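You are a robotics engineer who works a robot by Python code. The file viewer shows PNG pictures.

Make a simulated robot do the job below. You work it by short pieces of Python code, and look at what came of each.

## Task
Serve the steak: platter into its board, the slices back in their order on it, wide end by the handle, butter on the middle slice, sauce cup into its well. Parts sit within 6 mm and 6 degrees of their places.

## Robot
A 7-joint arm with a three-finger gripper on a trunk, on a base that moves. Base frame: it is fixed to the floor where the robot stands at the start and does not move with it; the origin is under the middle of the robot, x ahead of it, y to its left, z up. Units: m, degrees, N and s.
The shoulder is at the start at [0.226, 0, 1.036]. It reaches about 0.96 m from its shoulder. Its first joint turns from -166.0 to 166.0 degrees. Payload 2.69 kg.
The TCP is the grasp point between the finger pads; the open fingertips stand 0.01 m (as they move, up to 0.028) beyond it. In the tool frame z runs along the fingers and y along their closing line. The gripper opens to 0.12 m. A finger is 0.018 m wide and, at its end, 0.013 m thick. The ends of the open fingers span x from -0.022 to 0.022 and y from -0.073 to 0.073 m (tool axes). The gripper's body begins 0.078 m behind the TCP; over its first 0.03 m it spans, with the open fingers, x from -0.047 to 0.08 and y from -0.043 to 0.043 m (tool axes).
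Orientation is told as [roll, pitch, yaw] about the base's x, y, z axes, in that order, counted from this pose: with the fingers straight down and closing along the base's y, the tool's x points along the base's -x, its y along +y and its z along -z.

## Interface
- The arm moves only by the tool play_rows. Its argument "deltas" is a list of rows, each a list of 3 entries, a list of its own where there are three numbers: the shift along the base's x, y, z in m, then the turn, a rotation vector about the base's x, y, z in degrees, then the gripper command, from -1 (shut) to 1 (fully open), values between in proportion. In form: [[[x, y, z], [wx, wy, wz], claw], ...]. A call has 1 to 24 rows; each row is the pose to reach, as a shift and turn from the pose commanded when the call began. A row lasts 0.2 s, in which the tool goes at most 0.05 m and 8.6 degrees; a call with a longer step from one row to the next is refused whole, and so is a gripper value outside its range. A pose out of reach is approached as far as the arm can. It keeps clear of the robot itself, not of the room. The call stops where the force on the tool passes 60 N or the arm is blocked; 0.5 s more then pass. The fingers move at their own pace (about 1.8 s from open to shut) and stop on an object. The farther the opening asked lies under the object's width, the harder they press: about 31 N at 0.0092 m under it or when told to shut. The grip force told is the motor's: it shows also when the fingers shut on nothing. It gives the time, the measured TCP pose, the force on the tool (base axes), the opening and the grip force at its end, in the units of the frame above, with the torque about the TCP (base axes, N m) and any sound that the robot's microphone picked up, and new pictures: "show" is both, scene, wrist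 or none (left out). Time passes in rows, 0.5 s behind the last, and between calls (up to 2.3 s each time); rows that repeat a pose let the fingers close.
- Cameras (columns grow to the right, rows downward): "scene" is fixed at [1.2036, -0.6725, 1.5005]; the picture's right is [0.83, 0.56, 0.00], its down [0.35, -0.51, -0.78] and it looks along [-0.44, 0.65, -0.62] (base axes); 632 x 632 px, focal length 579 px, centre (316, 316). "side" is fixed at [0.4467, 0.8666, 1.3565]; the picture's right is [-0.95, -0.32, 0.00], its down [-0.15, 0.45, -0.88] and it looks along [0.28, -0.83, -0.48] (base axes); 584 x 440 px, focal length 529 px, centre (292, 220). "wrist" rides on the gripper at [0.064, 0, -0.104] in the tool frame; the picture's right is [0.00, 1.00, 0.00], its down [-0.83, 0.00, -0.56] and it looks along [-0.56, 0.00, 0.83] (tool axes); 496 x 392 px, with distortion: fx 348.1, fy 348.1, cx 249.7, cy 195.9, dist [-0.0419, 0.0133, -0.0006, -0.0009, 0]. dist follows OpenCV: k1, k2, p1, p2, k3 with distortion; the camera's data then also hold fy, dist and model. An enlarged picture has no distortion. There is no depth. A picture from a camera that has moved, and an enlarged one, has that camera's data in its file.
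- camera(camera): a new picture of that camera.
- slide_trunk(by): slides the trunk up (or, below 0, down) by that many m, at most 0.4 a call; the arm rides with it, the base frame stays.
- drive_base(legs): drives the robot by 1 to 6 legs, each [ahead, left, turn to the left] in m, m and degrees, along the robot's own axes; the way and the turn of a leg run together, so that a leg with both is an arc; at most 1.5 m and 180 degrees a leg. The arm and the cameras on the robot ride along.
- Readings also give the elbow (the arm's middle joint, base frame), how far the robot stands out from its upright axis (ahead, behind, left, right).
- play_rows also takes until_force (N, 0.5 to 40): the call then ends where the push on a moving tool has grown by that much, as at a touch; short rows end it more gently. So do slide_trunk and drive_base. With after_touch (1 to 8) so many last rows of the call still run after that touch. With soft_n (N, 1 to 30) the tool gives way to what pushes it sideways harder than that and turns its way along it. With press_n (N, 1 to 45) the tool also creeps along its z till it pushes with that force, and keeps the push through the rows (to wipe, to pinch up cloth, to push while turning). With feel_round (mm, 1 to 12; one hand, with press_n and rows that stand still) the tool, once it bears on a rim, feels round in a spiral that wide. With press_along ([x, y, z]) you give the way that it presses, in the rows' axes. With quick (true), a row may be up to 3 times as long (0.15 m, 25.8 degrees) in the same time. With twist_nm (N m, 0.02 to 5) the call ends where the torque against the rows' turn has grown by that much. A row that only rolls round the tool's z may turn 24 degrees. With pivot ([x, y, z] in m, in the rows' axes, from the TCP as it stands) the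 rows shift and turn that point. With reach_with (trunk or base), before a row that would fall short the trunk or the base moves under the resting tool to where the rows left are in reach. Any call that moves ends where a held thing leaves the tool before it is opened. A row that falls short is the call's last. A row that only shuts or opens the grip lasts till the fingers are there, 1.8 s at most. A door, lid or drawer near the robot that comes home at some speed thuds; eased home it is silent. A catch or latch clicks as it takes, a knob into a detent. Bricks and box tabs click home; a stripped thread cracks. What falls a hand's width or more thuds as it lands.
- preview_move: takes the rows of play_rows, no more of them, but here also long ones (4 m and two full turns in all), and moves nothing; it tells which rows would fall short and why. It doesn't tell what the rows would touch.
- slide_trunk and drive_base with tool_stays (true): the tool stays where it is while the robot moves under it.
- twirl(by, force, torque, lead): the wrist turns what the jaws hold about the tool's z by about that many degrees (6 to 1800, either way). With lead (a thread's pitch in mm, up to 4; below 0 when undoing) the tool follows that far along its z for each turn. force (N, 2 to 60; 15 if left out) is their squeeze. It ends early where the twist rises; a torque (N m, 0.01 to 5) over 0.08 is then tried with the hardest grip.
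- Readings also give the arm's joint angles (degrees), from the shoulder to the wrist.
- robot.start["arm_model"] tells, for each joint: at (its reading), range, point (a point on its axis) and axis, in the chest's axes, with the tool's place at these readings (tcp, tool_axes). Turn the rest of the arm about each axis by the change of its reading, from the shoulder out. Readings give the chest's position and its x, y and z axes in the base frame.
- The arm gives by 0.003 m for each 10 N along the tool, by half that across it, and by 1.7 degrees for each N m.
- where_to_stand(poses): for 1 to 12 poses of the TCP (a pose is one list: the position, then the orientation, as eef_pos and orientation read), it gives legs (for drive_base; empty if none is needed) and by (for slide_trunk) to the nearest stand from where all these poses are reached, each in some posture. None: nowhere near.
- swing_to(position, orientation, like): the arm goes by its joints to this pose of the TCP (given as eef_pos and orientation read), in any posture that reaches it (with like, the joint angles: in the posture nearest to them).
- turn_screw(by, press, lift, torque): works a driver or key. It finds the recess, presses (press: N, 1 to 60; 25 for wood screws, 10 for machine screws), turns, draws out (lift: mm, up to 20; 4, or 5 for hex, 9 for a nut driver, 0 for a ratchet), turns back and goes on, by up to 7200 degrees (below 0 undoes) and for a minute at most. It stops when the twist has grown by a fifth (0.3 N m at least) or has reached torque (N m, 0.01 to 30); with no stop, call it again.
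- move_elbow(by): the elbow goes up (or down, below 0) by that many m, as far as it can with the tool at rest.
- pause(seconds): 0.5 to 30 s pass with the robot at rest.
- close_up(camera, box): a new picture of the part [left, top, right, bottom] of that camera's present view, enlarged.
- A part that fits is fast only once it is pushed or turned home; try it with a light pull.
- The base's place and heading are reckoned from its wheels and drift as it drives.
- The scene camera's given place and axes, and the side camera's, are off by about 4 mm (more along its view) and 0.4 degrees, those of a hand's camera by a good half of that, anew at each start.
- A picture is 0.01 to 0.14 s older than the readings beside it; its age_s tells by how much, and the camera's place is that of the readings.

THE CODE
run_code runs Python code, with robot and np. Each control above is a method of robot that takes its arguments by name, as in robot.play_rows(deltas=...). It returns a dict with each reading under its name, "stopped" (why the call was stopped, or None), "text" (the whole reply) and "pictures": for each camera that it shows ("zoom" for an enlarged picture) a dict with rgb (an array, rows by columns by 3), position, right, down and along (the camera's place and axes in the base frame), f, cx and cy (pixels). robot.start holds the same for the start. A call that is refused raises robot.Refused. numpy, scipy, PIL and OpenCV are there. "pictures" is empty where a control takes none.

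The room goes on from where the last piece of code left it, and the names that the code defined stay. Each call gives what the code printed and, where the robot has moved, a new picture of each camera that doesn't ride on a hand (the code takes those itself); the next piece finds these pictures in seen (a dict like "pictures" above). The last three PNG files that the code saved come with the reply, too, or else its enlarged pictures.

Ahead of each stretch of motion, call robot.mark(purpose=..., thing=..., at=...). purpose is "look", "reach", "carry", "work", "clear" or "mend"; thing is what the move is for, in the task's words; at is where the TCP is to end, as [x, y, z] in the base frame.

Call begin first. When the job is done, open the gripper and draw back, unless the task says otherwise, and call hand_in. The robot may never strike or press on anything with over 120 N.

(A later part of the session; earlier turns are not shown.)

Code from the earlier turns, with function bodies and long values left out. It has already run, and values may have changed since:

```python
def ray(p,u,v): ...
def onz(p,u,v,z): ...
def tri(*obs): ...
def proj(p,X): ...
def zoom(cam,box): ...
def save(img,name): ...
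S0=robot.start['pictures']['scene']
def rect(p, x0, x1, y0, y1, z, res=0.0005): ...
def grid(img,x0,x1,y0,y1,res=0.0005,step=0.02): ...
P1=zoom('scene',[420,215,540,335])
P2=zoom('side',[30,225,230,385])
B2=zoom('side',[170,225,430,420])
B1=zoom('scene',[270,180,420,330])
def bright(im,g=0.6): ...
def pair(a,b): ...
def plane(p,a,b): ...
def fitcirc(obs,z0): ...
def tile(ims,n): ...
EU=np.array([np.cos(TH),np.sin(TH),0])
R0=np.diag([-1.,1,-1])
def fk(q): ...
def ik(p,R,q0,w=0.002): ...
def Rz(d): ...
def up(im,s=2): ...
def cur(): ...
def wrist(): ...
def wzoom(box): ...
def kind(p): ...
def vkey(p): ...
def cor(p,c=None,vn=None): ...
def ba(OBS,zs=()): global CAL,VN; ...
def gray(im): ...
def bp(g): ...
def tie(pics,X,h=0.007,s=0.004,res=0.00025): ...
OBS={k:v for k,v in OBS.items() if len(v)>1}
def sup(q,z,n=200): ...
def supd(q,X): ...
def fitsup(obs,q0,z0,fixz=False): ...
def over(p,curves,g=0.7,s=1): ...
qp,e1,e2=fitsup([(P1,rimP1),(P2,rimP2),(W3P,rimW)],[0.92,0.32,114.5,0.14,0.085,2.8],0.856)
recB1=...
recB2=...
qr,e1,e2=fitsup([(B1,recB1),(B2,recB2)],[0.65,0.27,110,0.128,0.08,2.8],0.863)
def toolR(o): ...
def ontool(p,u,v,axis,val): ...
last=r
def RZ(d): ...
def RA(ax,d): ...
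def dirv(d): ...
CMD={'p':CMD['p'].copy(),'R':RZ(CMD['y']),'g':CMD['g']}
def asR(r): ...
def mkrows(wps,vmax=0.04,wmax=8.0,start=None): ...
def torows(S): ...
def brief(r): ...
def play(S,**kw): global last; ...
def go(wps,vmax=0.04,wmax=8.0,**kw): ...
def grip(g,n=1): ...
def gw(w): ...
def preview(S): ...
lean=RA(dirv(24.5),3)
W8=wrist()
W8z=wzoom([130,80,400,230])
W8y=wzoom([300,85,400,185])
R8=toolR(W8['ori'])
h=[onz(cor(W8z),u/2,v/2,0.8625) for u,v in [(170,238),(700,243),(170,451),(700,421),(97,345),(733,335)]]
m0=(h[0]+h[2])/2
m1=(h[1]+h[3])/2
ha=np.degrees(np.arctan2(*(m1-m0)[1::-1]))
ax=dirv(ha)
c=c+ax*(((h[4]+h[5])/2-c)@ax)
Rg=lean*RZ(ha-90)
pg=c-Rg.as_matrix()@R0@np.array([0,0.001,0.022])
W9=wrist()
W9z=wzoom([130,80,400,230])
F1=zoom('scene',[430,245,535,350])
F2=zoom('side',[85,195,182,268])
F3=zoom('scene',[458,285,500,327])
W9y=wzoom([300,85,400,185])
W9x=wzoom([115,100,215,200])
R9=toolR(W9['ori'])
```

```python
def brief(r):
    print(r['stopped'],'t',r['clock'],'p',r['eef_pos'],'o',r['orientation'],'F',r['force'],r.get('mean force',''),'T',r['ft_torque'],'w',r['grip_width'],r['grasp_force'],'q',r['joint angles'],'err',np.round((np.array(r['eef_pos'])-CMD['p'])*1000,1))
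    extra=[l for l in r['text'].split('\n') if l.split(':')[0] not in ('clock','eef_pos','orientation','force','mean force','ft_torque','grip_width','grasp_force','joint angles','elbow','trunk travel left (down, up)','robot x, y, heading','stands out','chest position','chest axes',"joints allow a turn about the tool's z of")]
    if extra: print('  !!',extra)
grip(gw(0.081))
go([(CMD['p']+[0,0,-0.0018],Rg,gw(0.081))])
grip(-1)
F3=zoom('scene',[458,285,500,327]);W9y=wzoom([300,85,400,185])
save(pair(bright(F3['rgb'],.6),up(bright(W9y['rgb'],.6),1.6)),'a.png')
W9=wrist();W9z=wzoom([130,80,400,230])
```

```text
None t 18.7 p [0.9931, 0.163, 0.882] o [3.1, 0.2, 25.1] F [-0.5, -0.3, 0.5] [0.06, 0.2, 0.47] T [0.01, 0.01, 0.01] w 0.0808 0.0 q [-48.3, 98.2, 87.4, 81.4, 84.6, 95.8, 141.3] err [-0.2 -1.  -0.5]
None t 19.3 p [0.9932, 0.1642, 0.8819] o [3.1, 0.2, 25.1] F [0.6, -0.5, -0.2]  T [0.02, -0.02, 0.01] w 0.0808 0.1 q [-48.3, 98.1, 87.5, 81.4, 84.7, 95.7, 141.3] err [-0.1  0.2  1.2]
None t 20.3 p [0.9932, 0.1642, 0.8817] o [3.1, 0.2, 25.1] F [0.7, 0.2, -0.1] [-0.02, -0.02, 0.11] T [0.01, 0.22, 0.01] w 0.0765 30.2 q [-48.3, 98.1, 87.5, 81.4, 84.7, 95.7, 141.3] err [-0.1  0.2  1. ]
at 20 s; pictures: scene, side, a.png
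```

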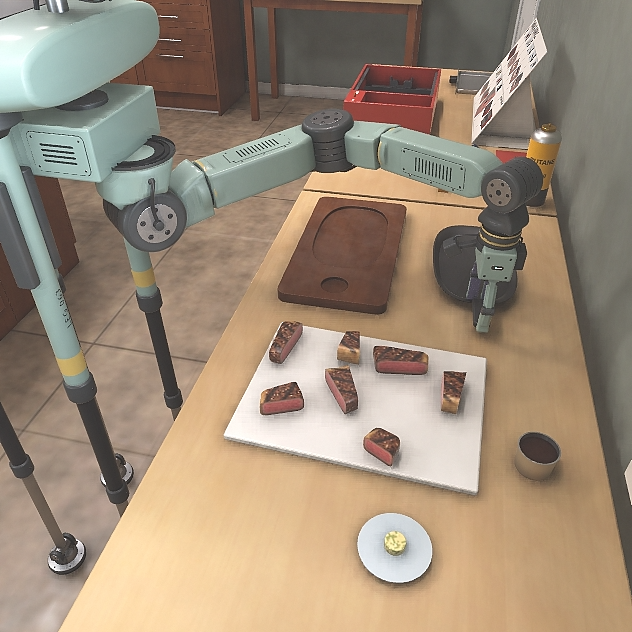

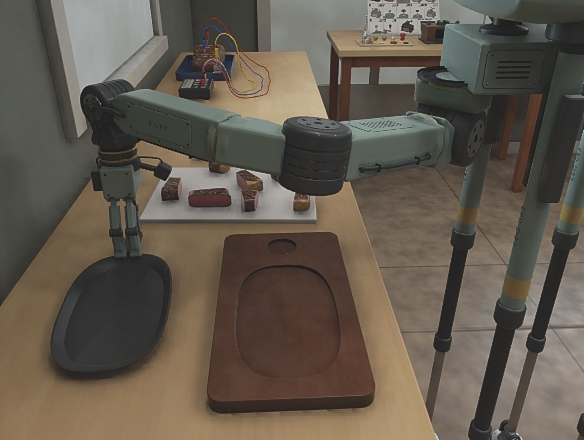

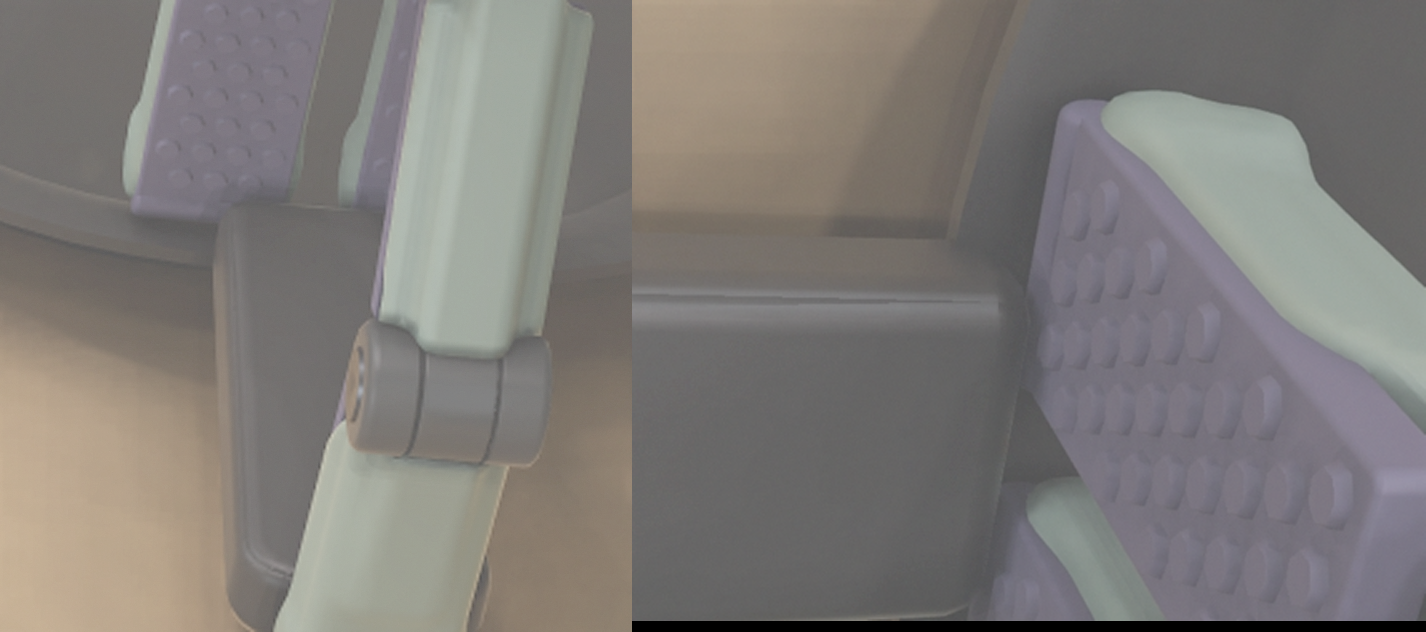

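```python
robot.mark(purpose='carry',thing='platter',at=[0.60,0.425,0.90])
pG=CMD['p'].copy();AX=dirv(ha-90)
go([(pG+[0,0,0.005],RA(AX,1.5)*Rg,-1)],vmax=0.002)
print('pitch torque',np.dot(last['ft_torque'],AX))
W10y=wzoom([300,85,400,185]);F2=zoom('side',[30,225,230,385])
save(pair(bright(F2['rgb'],.7),up(bright(W10y['rgb'],.6),1.6)),'a.png')
```

```text
None t 21.3 p [0.9942, 0.1627, 0.883] o [2.6, -0.1, 25.2] F [-0.7, -0.1, -7.9]  T [-1.03, -0.41, 0.05] w 0.0765 30.3 q [-48.6, 98.2, 87.1, 81.6, 84.4, 95.6, 141.2] err [ 0.9 -1.3 -2.7]
pitch torque -1.106625582556432
at 21 s; pictures: scene, side, a.png
```

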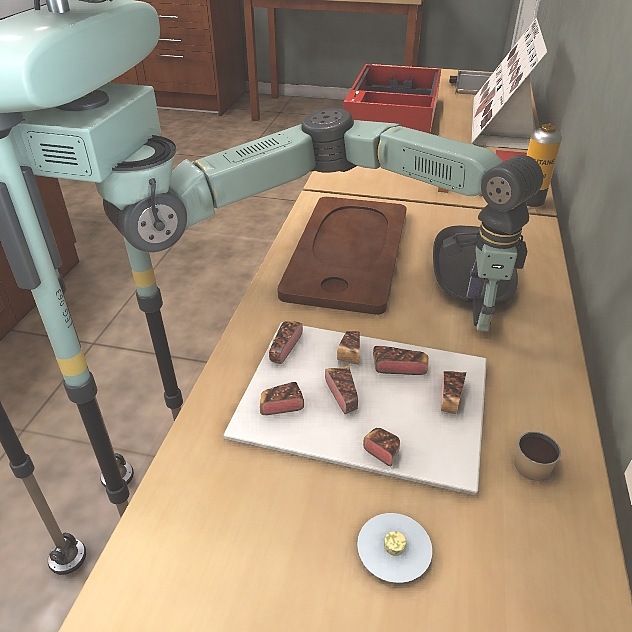

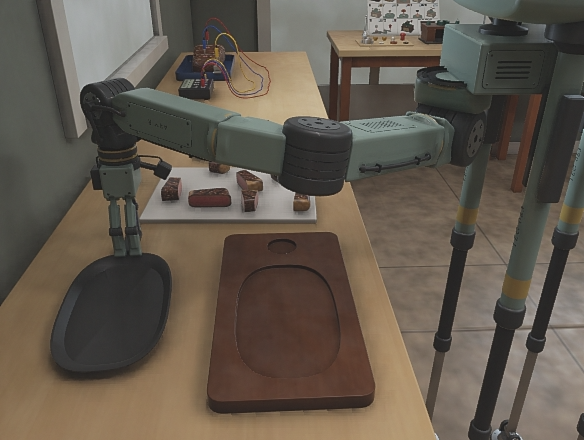

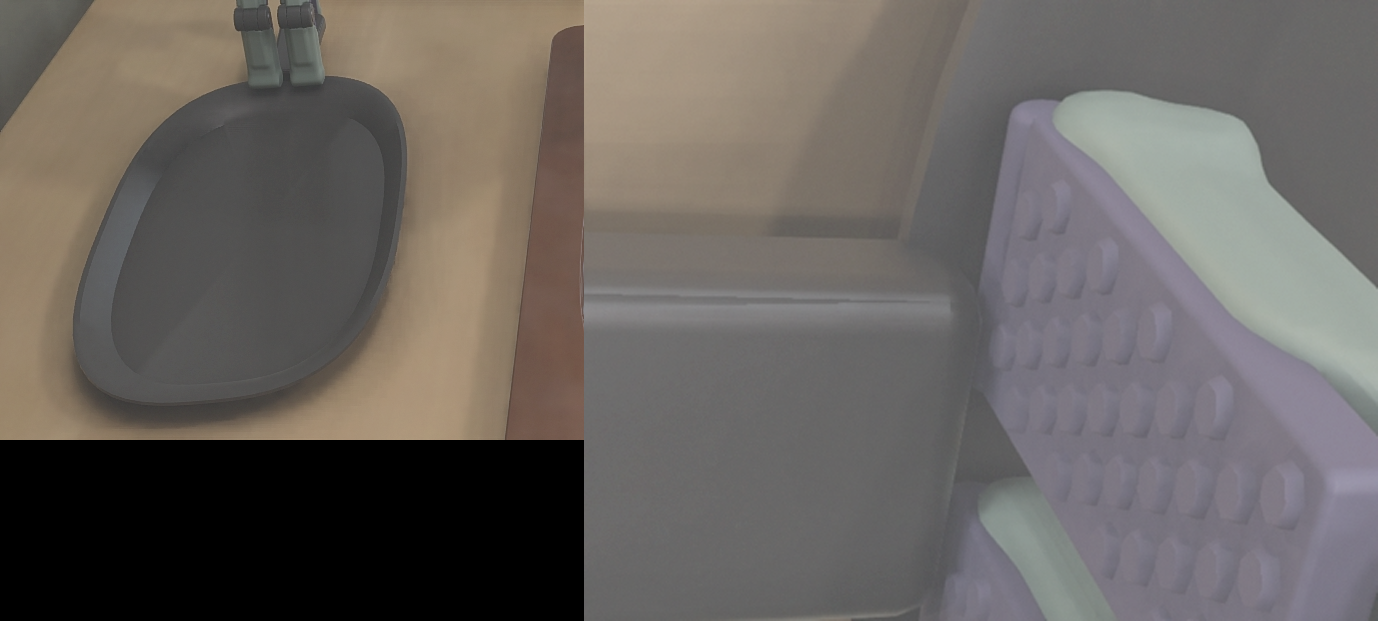

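```python
go([(pG+[0,0,0.012],RA(AX,2.7)*Rg,-1)],vmax=0.002)
print('pitch torque',np.dot(last['ft_torque'],AX))
W11y=wzoom([300,85,400,185]);F2=zoom('side',[30,225,230,385]);W11z=wzoom([130,80,400,230])
save(pair(bright(F2['rgb'],.7),up(bright(W11y['rgb'],.6),1.6)),'a.png')
save(pair(bright(W9z['rgb'],.6),bright(W11z['rgb'],.6)),'b.png')
```

```text
None t 22.5 p [0.9926, 0.1645, 0.8907] o [3.6, -0.2, 25.2] F [0.1, 0.0, -8.7]  T [-1.2, -0.57, 0.03] w 0.0765 31.6 q [-48.3, 99.1, 87.1, 81.6, 84.4, 96.3, 140.8] err [-0.7  0.5 -2. ]
pitch torque -1.3284795415267292
at 22 s; pictures: scene, side, a.png, b.png
```

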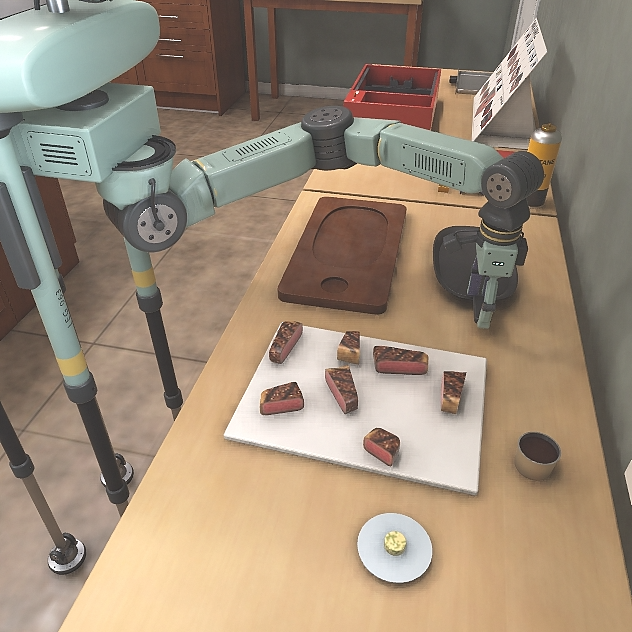

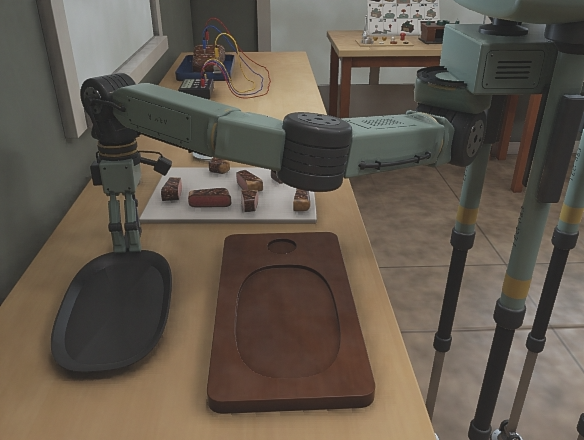

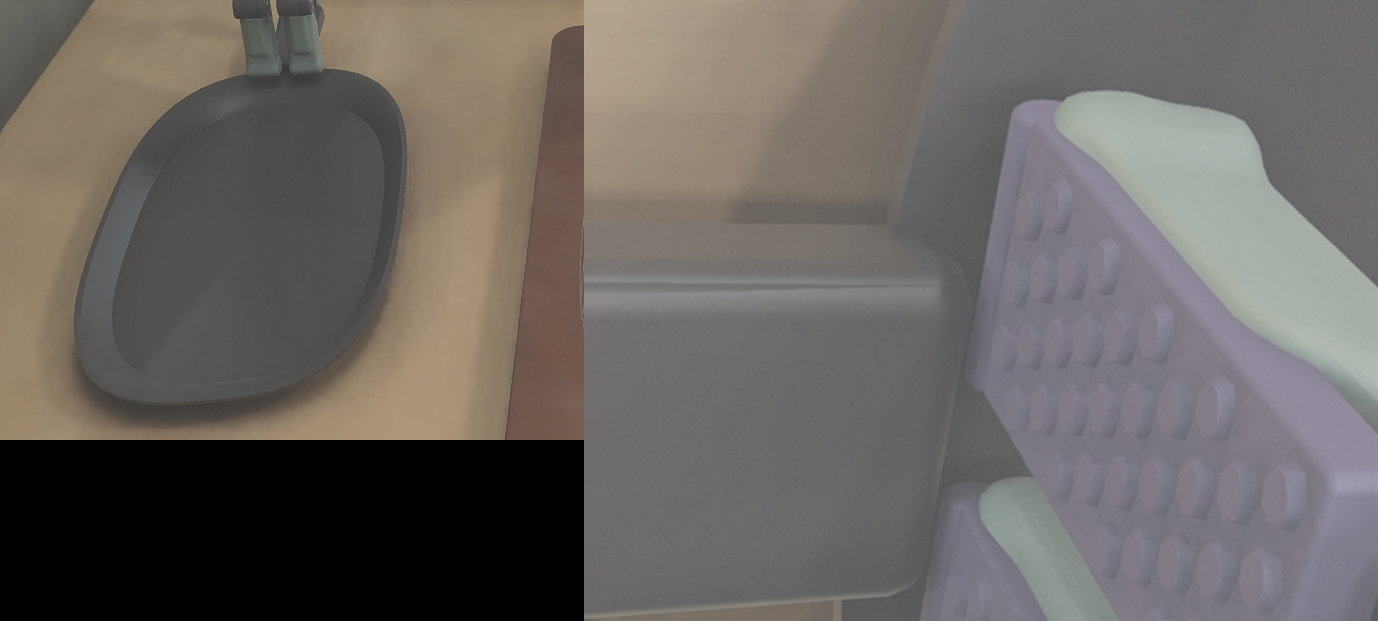

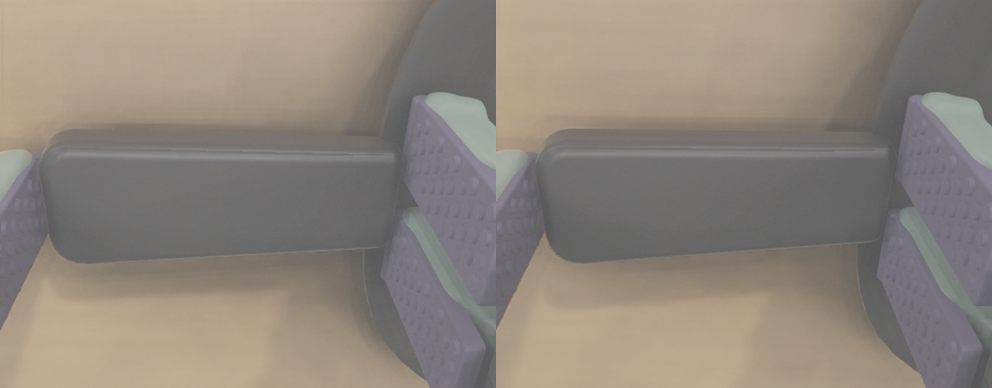

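```python
robot.mark(purpose='mend',thing='platter',at=[round(float(v),3) for v in pG])
go([(pG+[0,0,0.001],RA(AX,1.2)*Rg,-1)],vmax=0.004)
grip(gw(0.081))
go([(pG+[0,0,-0.0003],Rg,gw(0.081))])
grip(-1)
F3=zoom('scene',[458,285,500,327]);W9y=wzoom([300,85,400,185])
save(pair(bright(F3['rgb'],.6),up(bright(W9y['rgb'],.6),1.6)),'a.png')
W9=wrist();W9z=wzoom([130,80,400,230]);P3=zoom('scene',[420,215,540,335]);P4=zoom('side',[30,225,230,385])
save(pair(over(P3,[sup(qp[:6],qp[6],90)]),over(P4,[sup(qp[:6],qp[6],90)])),'b.png')
```

```text
None t 23.5 p [0.9936, 0.1648, 0.8829] o [5.1, 0.2, 25.2] F [-0.9, -0.8, 1.8]  T [-0.1, -0.2, -0.07] w 0.0765 30.9 q [-47.6, 98.8, 88.2, 81.4, 85.4, 96.3, 140.5] err [0.3 0.8 1.2]
None t 24.0 p [0.9931, 0.1649, 0.8828] o [4.1, -0.1, 25.3] F [-0.9, 0.0, -0.7] [0.54, -0.2, -0.39] T [0.02, 0.01, 0.02] w 0.081 0.1 q [-48.1, 98.6, 87.9, 81.7, 85.1, 95.9, 140.6] err [-0.2  0.9  1.1]
None t 24.4 p [0.9936, 0.1638, 0.881] o [3.3, -0.3, 25.3] F [-0.9, -0.4, 0.8]  T [0.02, -0.01, 0.0] w 0.081 0.1 q [-48.5, 98.2, 87.6, 81.8, 84.9, 95.5, 140.8] err [ 0.3 -0.2  0.6]
None t 25.5 p [0.9931, 0.1638, 0.8811] o [3.1, -0.2, 25.3] F [-0.8, 1.9, -0.1] [-0.57, 0.74, 0.1] T [-0.08, -0.09, 0.0] w 0.0764 30.7 q [-48.6, 98.2, 87.5, 81.8, 84.8, 95.4, 140.9] err [-0.2 -0.2  0.7]
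at 26 s; pictures: scene, side, a.png, b.png
```

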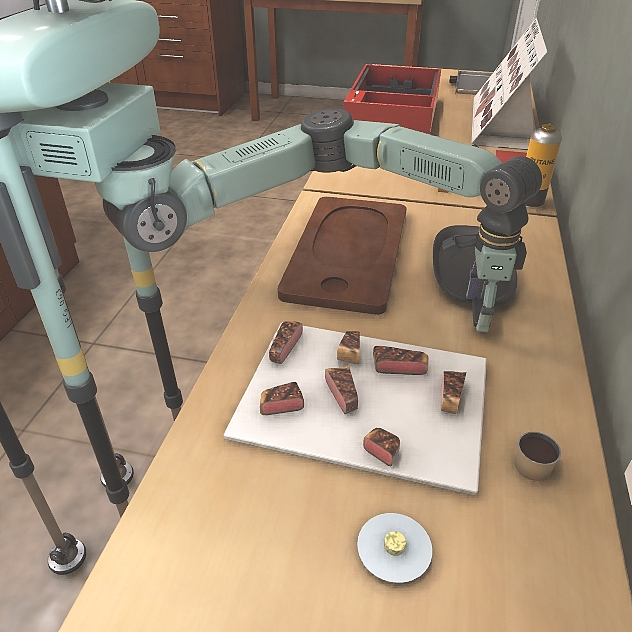

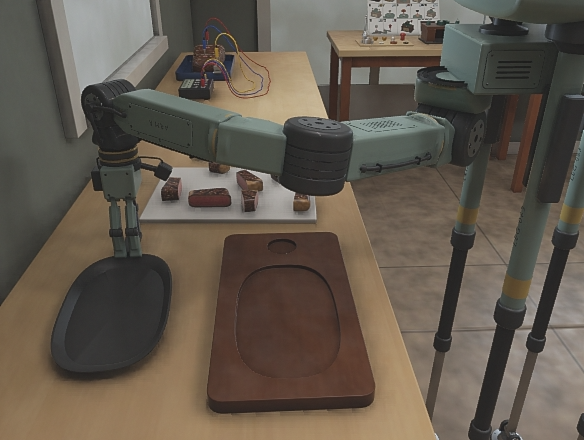

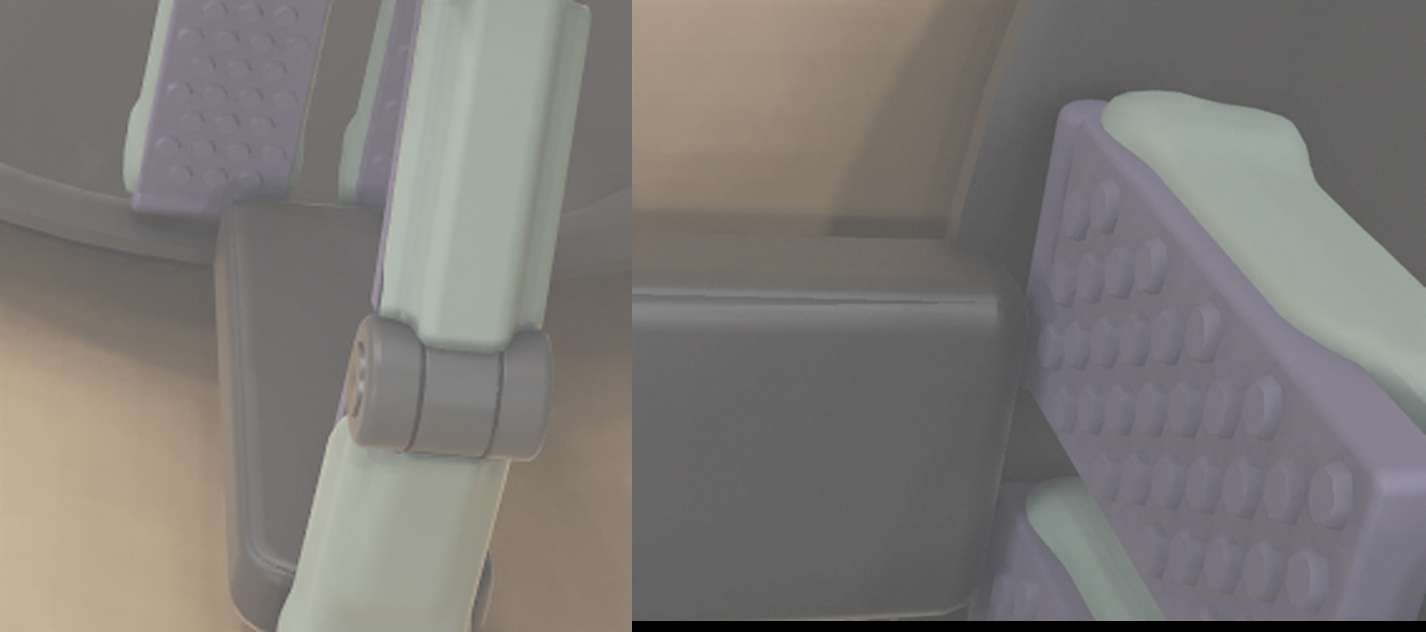

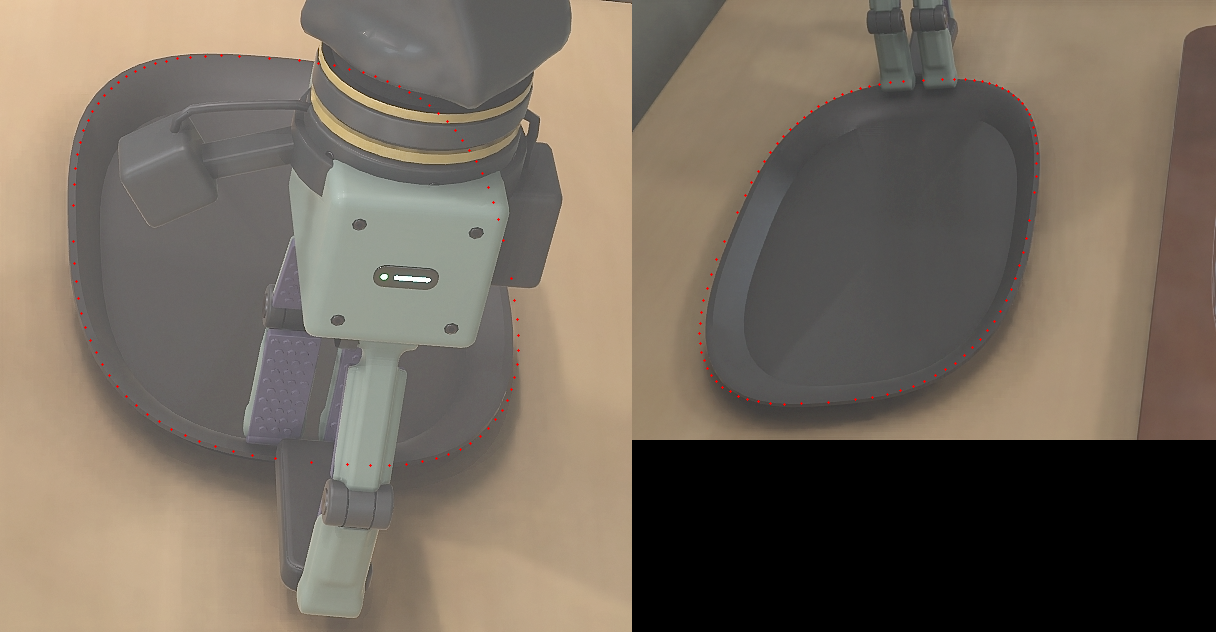

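```python
flP1=[(178,115),(130,143),(107,200),(107,290),(362,131),(420,170),(455,240),(470,340),(457,400)]
flP2=[(107,330),(125,372),(130,230),(170,165),(225,128),(352,122),(379,150),(383,190),(373,250)]
qf,e1,e2=fitsup([(P1,flP1),(P2,flP2)],[0.92,0.32,114.5,0.12,0.065,2.8],0.843);print('floor',qf,e1,e2)
for n,X in {'b1':(0.66,0.27,0.855),'b2':(0.63,0.33,0.855),'b3':(0.69,0.21,0.855),'b4':(0.78,0.13,0.863),'b5':(0.66,0.08,0.863),'b6':(0.66,0.40,0.863)}.items():
    o,sc=tie([B1,B2],np.array(X),h=0.02,s=0.005,res=0.0005) if False else (None,None)
OBS['well']=[(B1,272,441.5),(B2,251.5,48.5)]
# board's straight top edges seen by both fixed cameras
for n,(p,pts) in {'s-near':(B1,[(45,425),(200,90)]),'s-far':(B1,[(574,135),(495,505)]),'d-near':(B2,[(378,30),(460,360)]),'d-far':(B2,[(121,35),(84,372)])}.items():
    a_,b_=[onz(cor(p),u,v,0.8625) for u,v in pts];print(n,a_@EU,b_@EU,np.degrees(np.arctan2(*(b_-a_)[1::-1]))%180)
for p,pts in [(B1,recB1),(B2,recB2)]:
    q,e1,e2=fitsup([(p,pts)],qr[:6],0.8625,True);print(q,e1,e2)
print(fitcirc([(cor(B1),[(213,441),(272,407),(331,443),(272,476)]),(cor(B2),[(218,49),(252,31),(285,47),(252,66)])],0.86))
```

```text
floor [  0.9199   0.324  114.1451   0.1184   0.0686   2.7667   0.8455] 0.0014373116176458018 0.0005743000182133371
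s-near 0.611121263333113 0.60853173096564 111.14098159910804
s-far 0.8189524851212697 0.8191668826846416 110.73557415531215
d-near 0.6089659641381641 0.6081810525329644 110.82443124579855
d-far 0.8194394293102533 0.8158394668135451 111.26912824302515
[  0.6622   0.2681 112.258    0.1317   0.0763   2.6668   0.8625] 0.0018418467890878862 0.0010955700130581946
[  0.6596   0.2707 110.9194   0.1308   0.0753   2.8418   0.8625] 0.0012205813315286193 0.0007428577623341989
(array([0.729 , 0.0907, 0.8615, 0.0269]), np.float64(0.000594447715200782))
at 26 s; pictures: none, as the robot has not moved
```

```python
ZTAB=0.8375;ZREC=0.8555;CREC=np.array([0.6608,0.2694,0]);AREC=111.0
c0=np.array([0.918,0.3235,ZTAB]);a0=115.25
prel=RZ(a0).inv().apply(CMD['p']-c0);Rrel=RZ(a0).inv()*CMD['R'];print(prel)
PROF=np.array([[0.124,0,0],[0.1434,0,0.0185]])
def plat(nose,alpha,theta,zlow):
    # nose: xy of the base's nose edge; zlow: height of the lowest point
    R=RZ(alpha)*RA([0,1,0],theta);P=R.apply(PROF)
    c=np.array([nose[0]-P[0,0],nose[1]-P[0,1],zlow-P[:,2].min()])
    return c+R.apply(prel),R*Rrel,-1
n0=c0+0.124*dirv(a0);n1=CREC+0.124*dirv(AREC+180)
def sm(t): return t*t*(3-2*t)
def ease(n): return [0.5*sm(t)+0.5*t for t in np.linspace(0,1,n+1)[1:]]
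S1=[plat(n0,a0,40*t,ZTAB+0.002*min(1,4*t)+0.004*t) for t in ease(14)]
def carry(t):
    nose=n0+(n1+0.028*dirv(AREC)-n0)*t
    al=a0+(AREC+180-a0)*t
    cen=(n0-0.09*dirv(a0))*(1-t)+(n1+0.118*dirv(AREC))*t
    return cen+0.09*dirv(al),al
S2=[plat(n0-0.01*t*dirv(a0),a0,40+6*t,ZTAB+0.006+0.05*t) for t in ease(5)]
S3=[]
for t in ease(34):
    nose,al=carry(t);S3.append(plat(nose-0.01*(1-t)*dirv(a0),al,46-2*t,ZTAB+0.056-0.006*t))
S4=[plat(n1+0.028*dirv(AREC),AREC+180,44-6*t,ZTAB+0.05+(ZREC+0.004-ZTAB-0.05)*t) for t in ease(5)]
S5=[plat(n1+min(0.028,0.028*38*(1-t)/25)*dirv(AREC),AREC+180,38*(1-t),ZREC+0.002) for t in ease(14)]
def chest():
    return np.array(last['chest position']),np.array(last['chest axes']).T
def simq(S,q=None,show=3):
    ch,Rc=chest();q=np.array(last['joint angles']) if q is None else q
    for i,(p,r,g) in enumerate(S):
        q,e=ik(Rc.T@(p-ch),Rc.T@r.as_matrix()@R0,q)
        if i%show==show-1 or e>0.1: print(i,np.round(p,3),np.round(q),round(e,2),'elb',np.round(ch+Rc@fk(q)[2][3],2))
    return q
ALL=S1+S2+S3+S4+S5
simq(ALL,show=4)
preview(ALL[2::3])
```

```text
[-0.1764 -0.      0.0429]
3 [0.988 0.174 0.933] [-52.  99.  81.  78.  78.  97. 146.] 0.0 elb [0.62 0.21 1.09]
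7 [0.975 0.202 1.001] [-55.  99.  72.  69.  69. 101. 153.] 0.0 elb [0.6  0.22 1.1 ]
11 [0.958 0.239 1.055] [-55.  99.  66.  56.  62. 107. 160.] 0.0 elb [0.6  0.22 1.1 ]
15 [0.949 0.257 1.096] [-52. 102.  64.  44.  58. 112. 164.] 0.0 elb [0.61 0.21 1.12]
19 [0.945 0.266 1.14 ] [-51. 110.  76.  34.  43. 111. 167.] 0.0 elb [0.62 0.19 1.16]
23 [0.943 0.272 1.139] [-63. 109.  74.  54.  43.  96. 151.] 0.0 elb [0.55 0.22 1.16]
27 [0.935 0.288 1.138] [-74. 111.  75.  70.  45.  79. 132.] 0.0 elb [0.49 0.22 1.17]
31 [0.912 0.313 1.136] [-85. 118.  78.  84.  50.  63. 109.] 0.0 elb [0.43 0.2  1.21]
35 [0.87  0.341 1.134] [-95. 124.  78.  95.  63.  56.  78.] 0.0 elb [0.39 0.17 1.24]
39 [0.811 0.363 1.132] [-100.  124.   73.  103.   81.   65.   46.] 0.0 elb [0.36 0.16 1.25]
43 [0.745 0.372 1.13 ] [-102.  124.   70.  107.   90.   79.   23.] 0.0 elb [0.35 0.15 1.25]
47 [0.683 0.367 1.129] [-104.  124.   69.  109.   92.   92.    6.] 0.0 elb [0.34 0.15 1.25]
51 [0.637 0.356 1.127] [-106.  124.   68.  110.   92.  102.   -5.] 0.0 elb [0.33 0.14 1.25]
55 [0.623 0.368 1.097] [-106.  121.   70.  110.   92.  102.   -7.] 0.0 elb [0.33 0.15 1.23]
59 [0.615 0.389 1.062] [-106.  117.   73.  107.   91.  100.   -3.] 0.0 elb [0.32 0.17 1.2 ]
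63 [0.603 0.421 1.012] [-104.  110.   77.   98.   88.   98.    4.] 0.0 elb [0.32 0.19 1.16]
67 [0.598 0.434 0.948] [-103.  102.   81.   90.   84.   98.   10.] 0.0 elb [0.32 0.2  1.12]
71 [0.598 0.434 0.9  ] [-101.   97.   83.   85.   81.   98.   14.] 0.0 elb [0.32 0.21 1.08]
every row is in reach
at 26 s; pictures: scene, side
```

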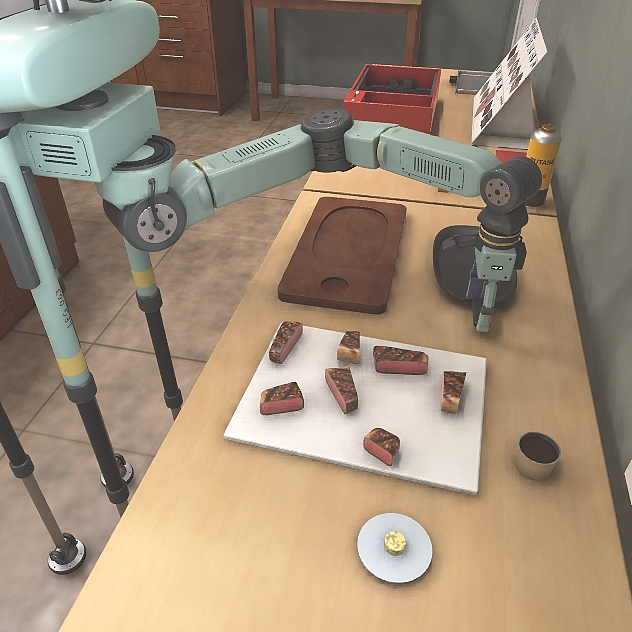

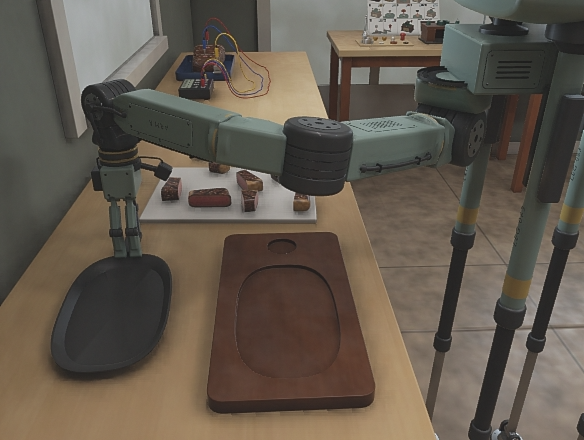

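```python
robot.mark(purpose='carry',thing='platter',at=[0.598,0.434,0.90])
play(S1)
print('pitch torque',np.dot(last['ft_torque'],AX))
W11y=wzoom([300,85,400,185])
save(pair(up(bright(W9y['rgb'],.6),1.4),up(bright(W11y['rgb'],.6),1.4)),'a.png')
```

```text
STOP clock: 27.7
eef_pos: [0.9773, 0.1978, 0.991]
orientation: [-18.2, -0.1, 25.1]
force: [0.8, 0.5, 0.1]
ft_torque: [-0.02, -0.03, 0.01]
grip_width: 0.0
grasp_force: 13.9
joint angles: [-54.5, 98.5, 73.6, 71.1, 70.2, 100.1, 152.0]
elbow: [0.6083, 0.2174, 1.0975]
joints allow a turn about the tool's z of: [20.0, -340.0]
trunk travel left (down, up): [-0.613, 0.0]
robot x, y, heading: [0.2657, -0.1885, 19.8]
stands out: [0.847, 0.306, 0.334, 0.306]
chest position: [0.3815, -0.1467, 1.0361]
chest axes: [[0.9415, 0.3369, 0.0001], [-0.3369, 0.9415, -0.0002], [-0.0002, 0.0001, 1.0]]
stopped in row 9: the held thing left the tool; the commanded pose is now the measured one
pitch torque -0.0308464380837911
at 28 s; pictures: scene, side, a.png
```

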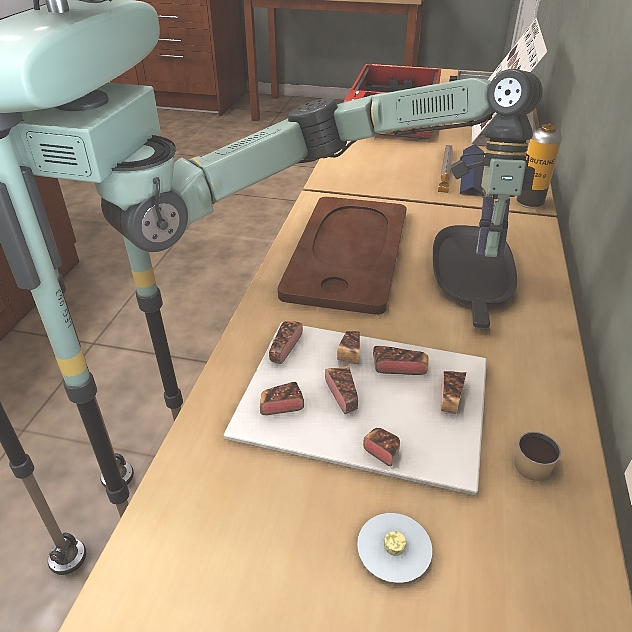

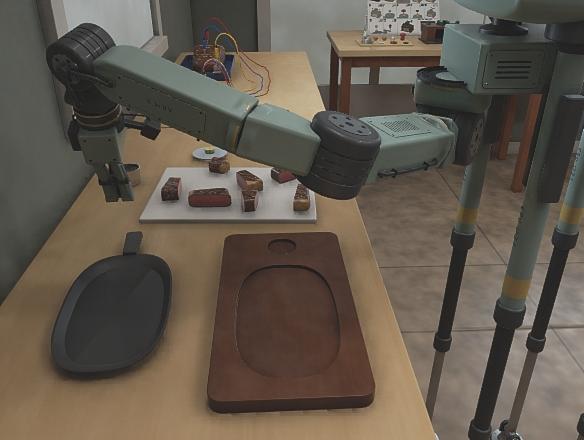

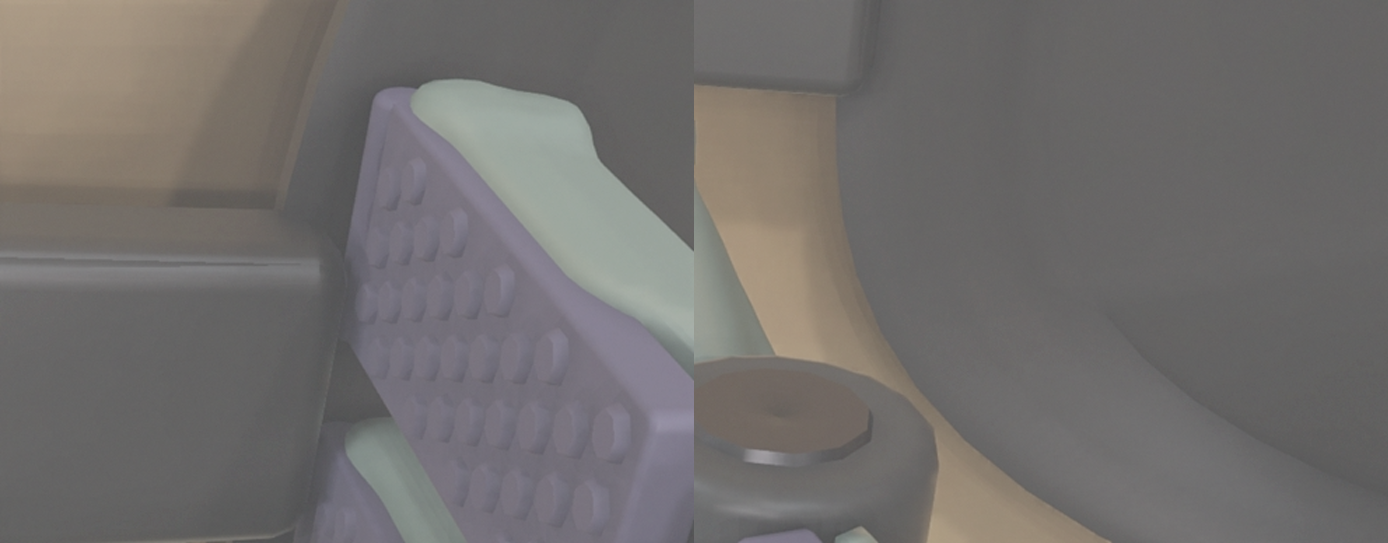

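```python
P3=zoom('scene',[420,215,540,335]);P4=zoom('side',[30,225,230,385])
qn=qp[:6].copy();qn[:3]=[0.918,0.3235,115.25]
save(pair(over(P3,[sup(qn,qp[6],90)]),over(P4,[sup(qn,qp[6],90)])),'b.png')
print('board +v end',[(onz(cor(B2),u,v,0.8625)-CREC)@dirv(AREC) for u,v in [(130,396),(420,386)]],[(onz(cor(B1),u,v,0.8625)-CREC)@dirv(AREC) for u,v in [(250,70),(540,97)]])
print('butane',onz(cor(S0),531,200,ZTAB),'wall edge',onz(cor(S0),558,215,ZTAB)@EU,onz(cor(S0),622,600,ZTAB)@EU)
SG=0.181;HG=0.020;GT=np.array([0.009,0,0.015])
def hand(G,alpha,lean,g=-1,tw=-2):
    # lean>0: hand's top toward the nose
    R=RZ(alpha)*RA([0,1,0],lean)*RZ(tw)
    return np.array(G,float)-R.as_matrix()@R0@GT,R,g
def hgt(th):
    t=np.radians(th);return max((0.124+SG)*np.sin(t)+HG*np.cos(t),(0.1434+SG)*np.sin(t)+(HG-0.0185)*np.cos(t))
G0=c0-SG*dirv(a0)+[0,0,HG];print(G0)
def plan(L=36,land=0.09):
    T1=[]
    for t in ease(16):
        th=79*t;G=G0+0.07*t*t*dirv(a0)-0.015*t**3*EU;G[2]=G0[2]+(hgt(79)-HG)*t
        T1.append(hand(G,a0+20*t**3,-20+(L+20)*t))
    Ga=G.copy();Gb=CREC+(land-0.062)*dirv(AREC+180);Gb[2]=ZREC+hgt(79)+0.03;T2=[]
    for t in ease(26):
        G=Ga+(Gb-Ga)*t;G[2]=Ga[2]+(Gb[2]-Ga[2])*sm(min(1,t/0.2))
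        T2.append(hand(G,a0+20+(AREC+160-a0)*t,L))
    T3=[]
    for t in ease(18):
        th=79*(1-t);x=0.305*np.cos(np.radians(th))
        G=CREC+(land+(0.124-land)*t*t-x)*dirv(AREC+180);G[2]=ZREC+hgt(th)
        T3.append(hand(G,AREC+180,L+(-20-L)*t))
    return T1,T2,T3
T1,T2,T3=plan()
pre=mkrows([hand(G0,a0,-20)])
q=simq(pre,show=100);simq(T1+T2+T3,q,show=4)
```

```text
board +v end [np.float64(0.16502631336386497), np.float64(0.16635424443091398)] [np.float64(0.16406805261748955), np.float64(0.16619689425333764)]
butane [0.9256 0.6932 0.8375] wall edge 1.1681846984429092 1.148664850922661
[0.9952 0.1598 0.8575]
3 [0.991 0.168 0.934] [-46. 106.  89.  79.  81.  99.  54.] 0.0 elb [0.65 0.19 1.13]
7 [0.981 0.185 1.02 ] [-51. 107.  78.  71.  70. 102.  59.] 0.0 elb [0.62 0.2  1.15]
11 [0.961 0.209 1.105] [-56. 107.  69.  62.  61. 103.  57.] 0.0 elb [0.59 0.21 1.16]
15 [0.94  0.229 1.163] [-62. 108.  63.  62.  55. 100.  50.] 0.0 elb [0.56 0.22 1.16]
19 [0.907 0.228 1.19 ] [-72. 110.  60.  75.  56.  92.  31.] 0.0 elb [0.49 0.22 1.18]
23 [0.86  0.226 1.211] [-86. 116.  57.  90.  58.  84.   5.] 0.0 elb [0.42 0.2  1.21]
27 [0.81  0.223 1.211] [-100.  124.   54.  103.   63.   78.  -25.] 0.0 elb [0.36 0.15 1.25]
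31 [0.762 0.221 1.211] [-101.  124.   49.  109.   74.   93.  -58.] 0.0 elb [0.35 0.15 1.26]
35 [0.72  0.223 1.211] [-96. 124.  48. 109.  80. 111. -83.] 0.0 elb [0.38 0.16 1.26]
37 [0.702 0.224 1.211] [-96. 124.  49. 110.  80. 115. -92.] 1.0 elb [0.38 0.16 1.26]
38 [0.694 0.225 1.211] [-97. 124.  50. 110.  80. 115. -96.] 2.03 elb [0.37 0.15 1.26]
39 [0.687 0.226 1.211] [-99. 124.  50. 111.  79. 115. -99.] 2.94 elb [0.36 0.15 1.26]
40 [0.681 0.227 1.211] [-100.  124.   51.  111.   79.  115. -102.] 3.71 elb [0.36 0.15 1.26]
41 [0.676 0.228 1.211] [-101.  124.   51.  112.   78.  115. -104.] 4.36 elb [0.35 0.15 1.26]
42 [0.673 0.237 1.179] [-100.  124.   55.  112.   78.  115. -106.] 2.15 elb [0.36 0.15 1.25]
43 [0.667 0.253 1.175] [-100.  124.   56.  109.   77.  115. -104.] 1.18 elb [0.36 0.15 1.25]
47 [0.637 0.331 1.135] [-101.  117.   62.   98.   78.  113.  -92.] 0.0 elb [0.34 0.17 1.21]
51 [0.61  0.402 1.057] [-99. 107.  69.  85.  78. 111. -80.] 0.0 elb [0.34 0.2  1.15]
55 [0.597 0.434 0.964] [-97.  97.  74.  74.  77. 110. -71.] 0.0 elb [0.35 0.22 1.09]
59 [0.597 0.435 0.893] [-95.  90.  77.  68.  76. 110. -67.] 0.0 elb [0.35 0.23 1.04]
at 28 s; pictures: b.png
```

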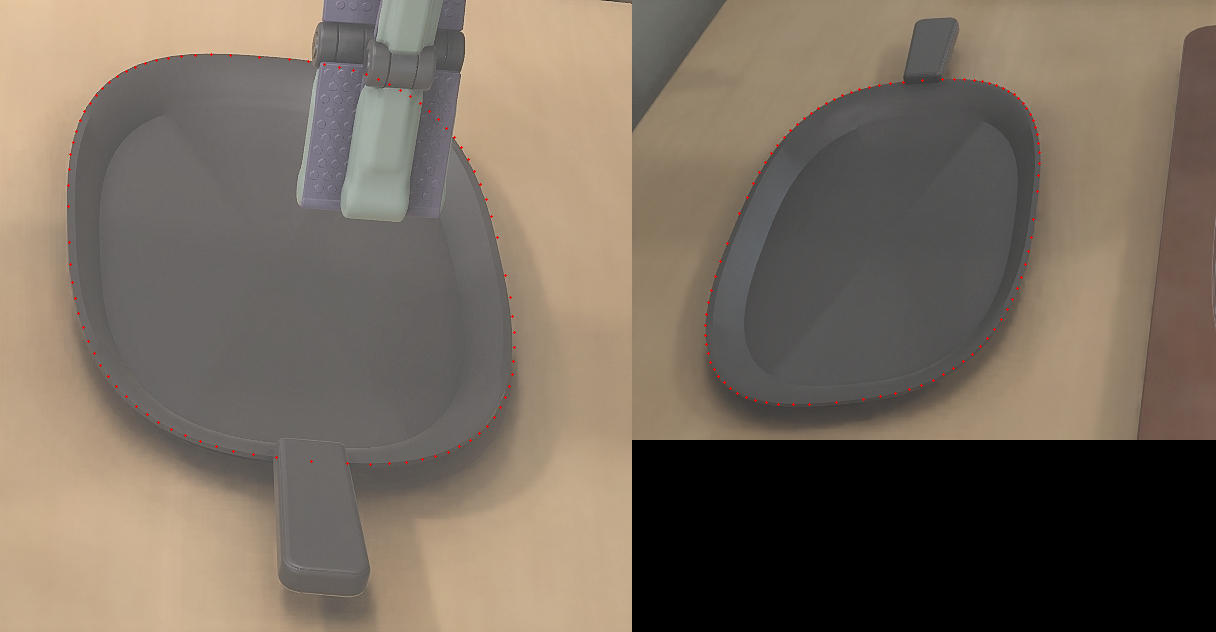

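```python
def plan(L=36,land=0.06,short=15):
    T1=[]
    for t in ease(18):
        th=79*t;G=G0+0.07*t*t*dirv(a0)-0.015*t**3*EU;G[2]=G0[2]+(hgt(79)-HG)*t
        T1.append(hand(G,a0+20*t**3,-20+(L+20)*t))
    ae=AREC+180-short
    Ga=G.copy();Gb=CREC+land*dirv(AREC+180)-0.062*dirv(ae);Gb[2]=ZREC+hgt(79)+0.03;T2=[]
    for t in ease(26):
        G=Ga+(Gb-Ga)*t;G[2]=Ga[2]+(Gb[2]-Ga[2])*sm(min(1,t/0.2))
        T2.append(hand(G,a0+20+(ae-a0-20)*t,L))
    T3=[]
    for t in ease(18):
        th=79*(1-t);x=0.305*np.cos(np.radians(th));al=ae+short*sm(min(1,t/0.5))
        G=CREC+(land+(0.124-land)*t*t)*dirv(AREC+180)-x*dirv(al);G[2]=ZREC+hgt(th)
        T3.append(hand(G,al,L+(-20-L)*t))
    return T1,T2,T3
c0=np.array([0.9176,0.3232,ZTAB]);a0=115.3;G0=c0-SG*dirv(a0)+[0,0,HG]
T1,T2,T3=plan()
pre=mkrows([hand(G0,a0,-20)])
q=simq(pre,show=100);simq(T1+T2+T3,q,show=4)
preview([pre[len(pre)//2],pre[-1]]+(T1+T2+T3)[1::3])
```

```text
3 [0.992 0.167 0.926] [-45. 106.  91.  79.  82.  99.  53.] 0.0 elb [0.65 0.19 1.13]
7 [0.984 0.18  1.   ] [-50. 107.  81.  73.  73. 101.  58.] 0.0 elb [0.63 0.2  1.14]
11 [0.968 0.201 1.079] [-54. 107.  72.  65.  64. 103.  59.] 0.0 elb [0.6  0.2  1.15]
15 [0.948 0.222 1.142] [-59. 108.  65.  61.  57. 102.  53.] 0.0 elb [0.57 0.21 1.16]
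19 [0.926 0.23  1.17 ] [-67. 108.  62.  68.  55.  96.  42.] 0.0 elb [0.53 0.22 1.16]
23 [0.886 0.234 1.21 ] [-77. 113.  59.  78.  56.  90.  23.] 0.0 elb [0.47 0.21 1.19]
27 [0.837 0.237 1.211] [-92. 117.  56.  94.  60.  82.  -2.] 0.0 elb [0.39 0.19 1.22]
31 [0.786 0.241 1.211] [-104.  124.   54.  104.   64.   79.  -29.] 0.0 elb [0.34 0.14 1.25]
35 [0.741 0.246 1.211] [-105.  124.   49.  108.   74.   92.  -56.] 0.0 elb [0.34 0.14 1.26]
39 [0.703 0.253 1.211] [-102.  124.   49.  109.   79.  106.  -76.] 0.0 elb [0.35 0.15 1.26]
43 [0.677 0.259 1.211] [-99. 124.  51. 107.  82. 115. -88.] 0.0 elb [0.36 0.15 1.26]
47 [0.663 0.323 1.16 ] [-98. 118.  59. 100.  83. 112. -84.] 0.0 elb [0.36 0.17 1.22]
51 [0.616 0.394 1.099] [-99. 110.  66.  88.  82. 113. -81.] 0.0 elb [0.34 0.19 1.17]
55 [0.596 0.437 1.011] [-97. 101.  71.  76.  80. 112. -72.] 0.0 elb [0.35 0.22 1.11]
59 [0.595 0.441 0.923] [-95.  92.  74.  69.  78. 111. -68.] 0.0 elb [0.35 0.23 1.06]
would fall short: row 14, 16, 17, 18, 19 (row 14: the arm would meet the robot's body; short by 0.02 m and 194.0 degrees; another posture of the arm reaches the last pose; with reach_with the robot looks for a place from which the rows are in reach)
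at 28 s; pictures: scene, side
```

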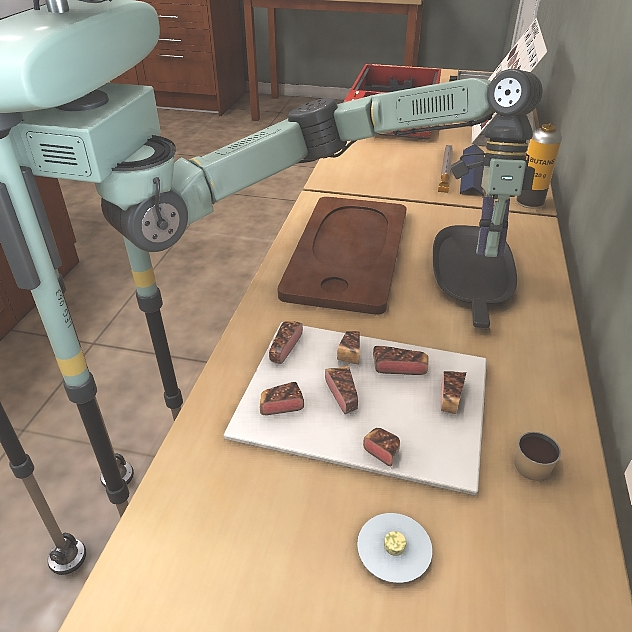

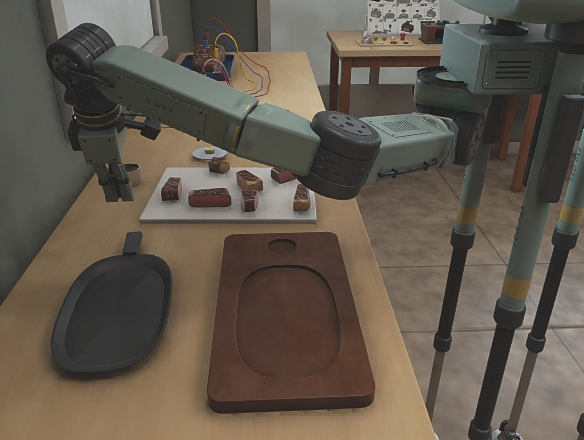

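```python
def torows(S):
    out=[];prev=np.zeros(3)
    for p,r,g in S:
        w=np.degrees((r*CMD['R'].inv()).as_rotvec());n=np.linalg.norm(w)
        if n>90:
            w2=w*(n-360)/n
            if np.linalg.norm(w2-prev)<np.linalg.norm(w-prev): w=w2
        prev=w;out.append([[float(v) for v in (p-CMD['p'])],[float(v) for v in w],float(np.clip(g,-1,1))])
    return out
preview([pre[len(pre)//2],pre[-1]]+(T1+T2+T3)[1::3])
T1,T2,T3=plan(L=36,land=0.03,short=15)
preview([pre[len(pre)//2],pre[-1]]+(T1+T2+T3)[1::3])
```

```text
would fall short: row 16, 17, 18, 19 (row 16: the arm would meet the robot's body; short by 0.026 m and 17.0 degrees; another posture of the arm reaches the last pose; with reach_with the robot looks for a place from which the rows are in reach)
would fall short: row 16, 17, 18, 19 (row 16: the arm would meet the robot's body; short by 0.019 m and 11.0 degrees; another posture of the arm reaches the last pose; with reach_with the robot looks for a place from which the rows are in reach)
at 28 s; pictures: scene, side
```

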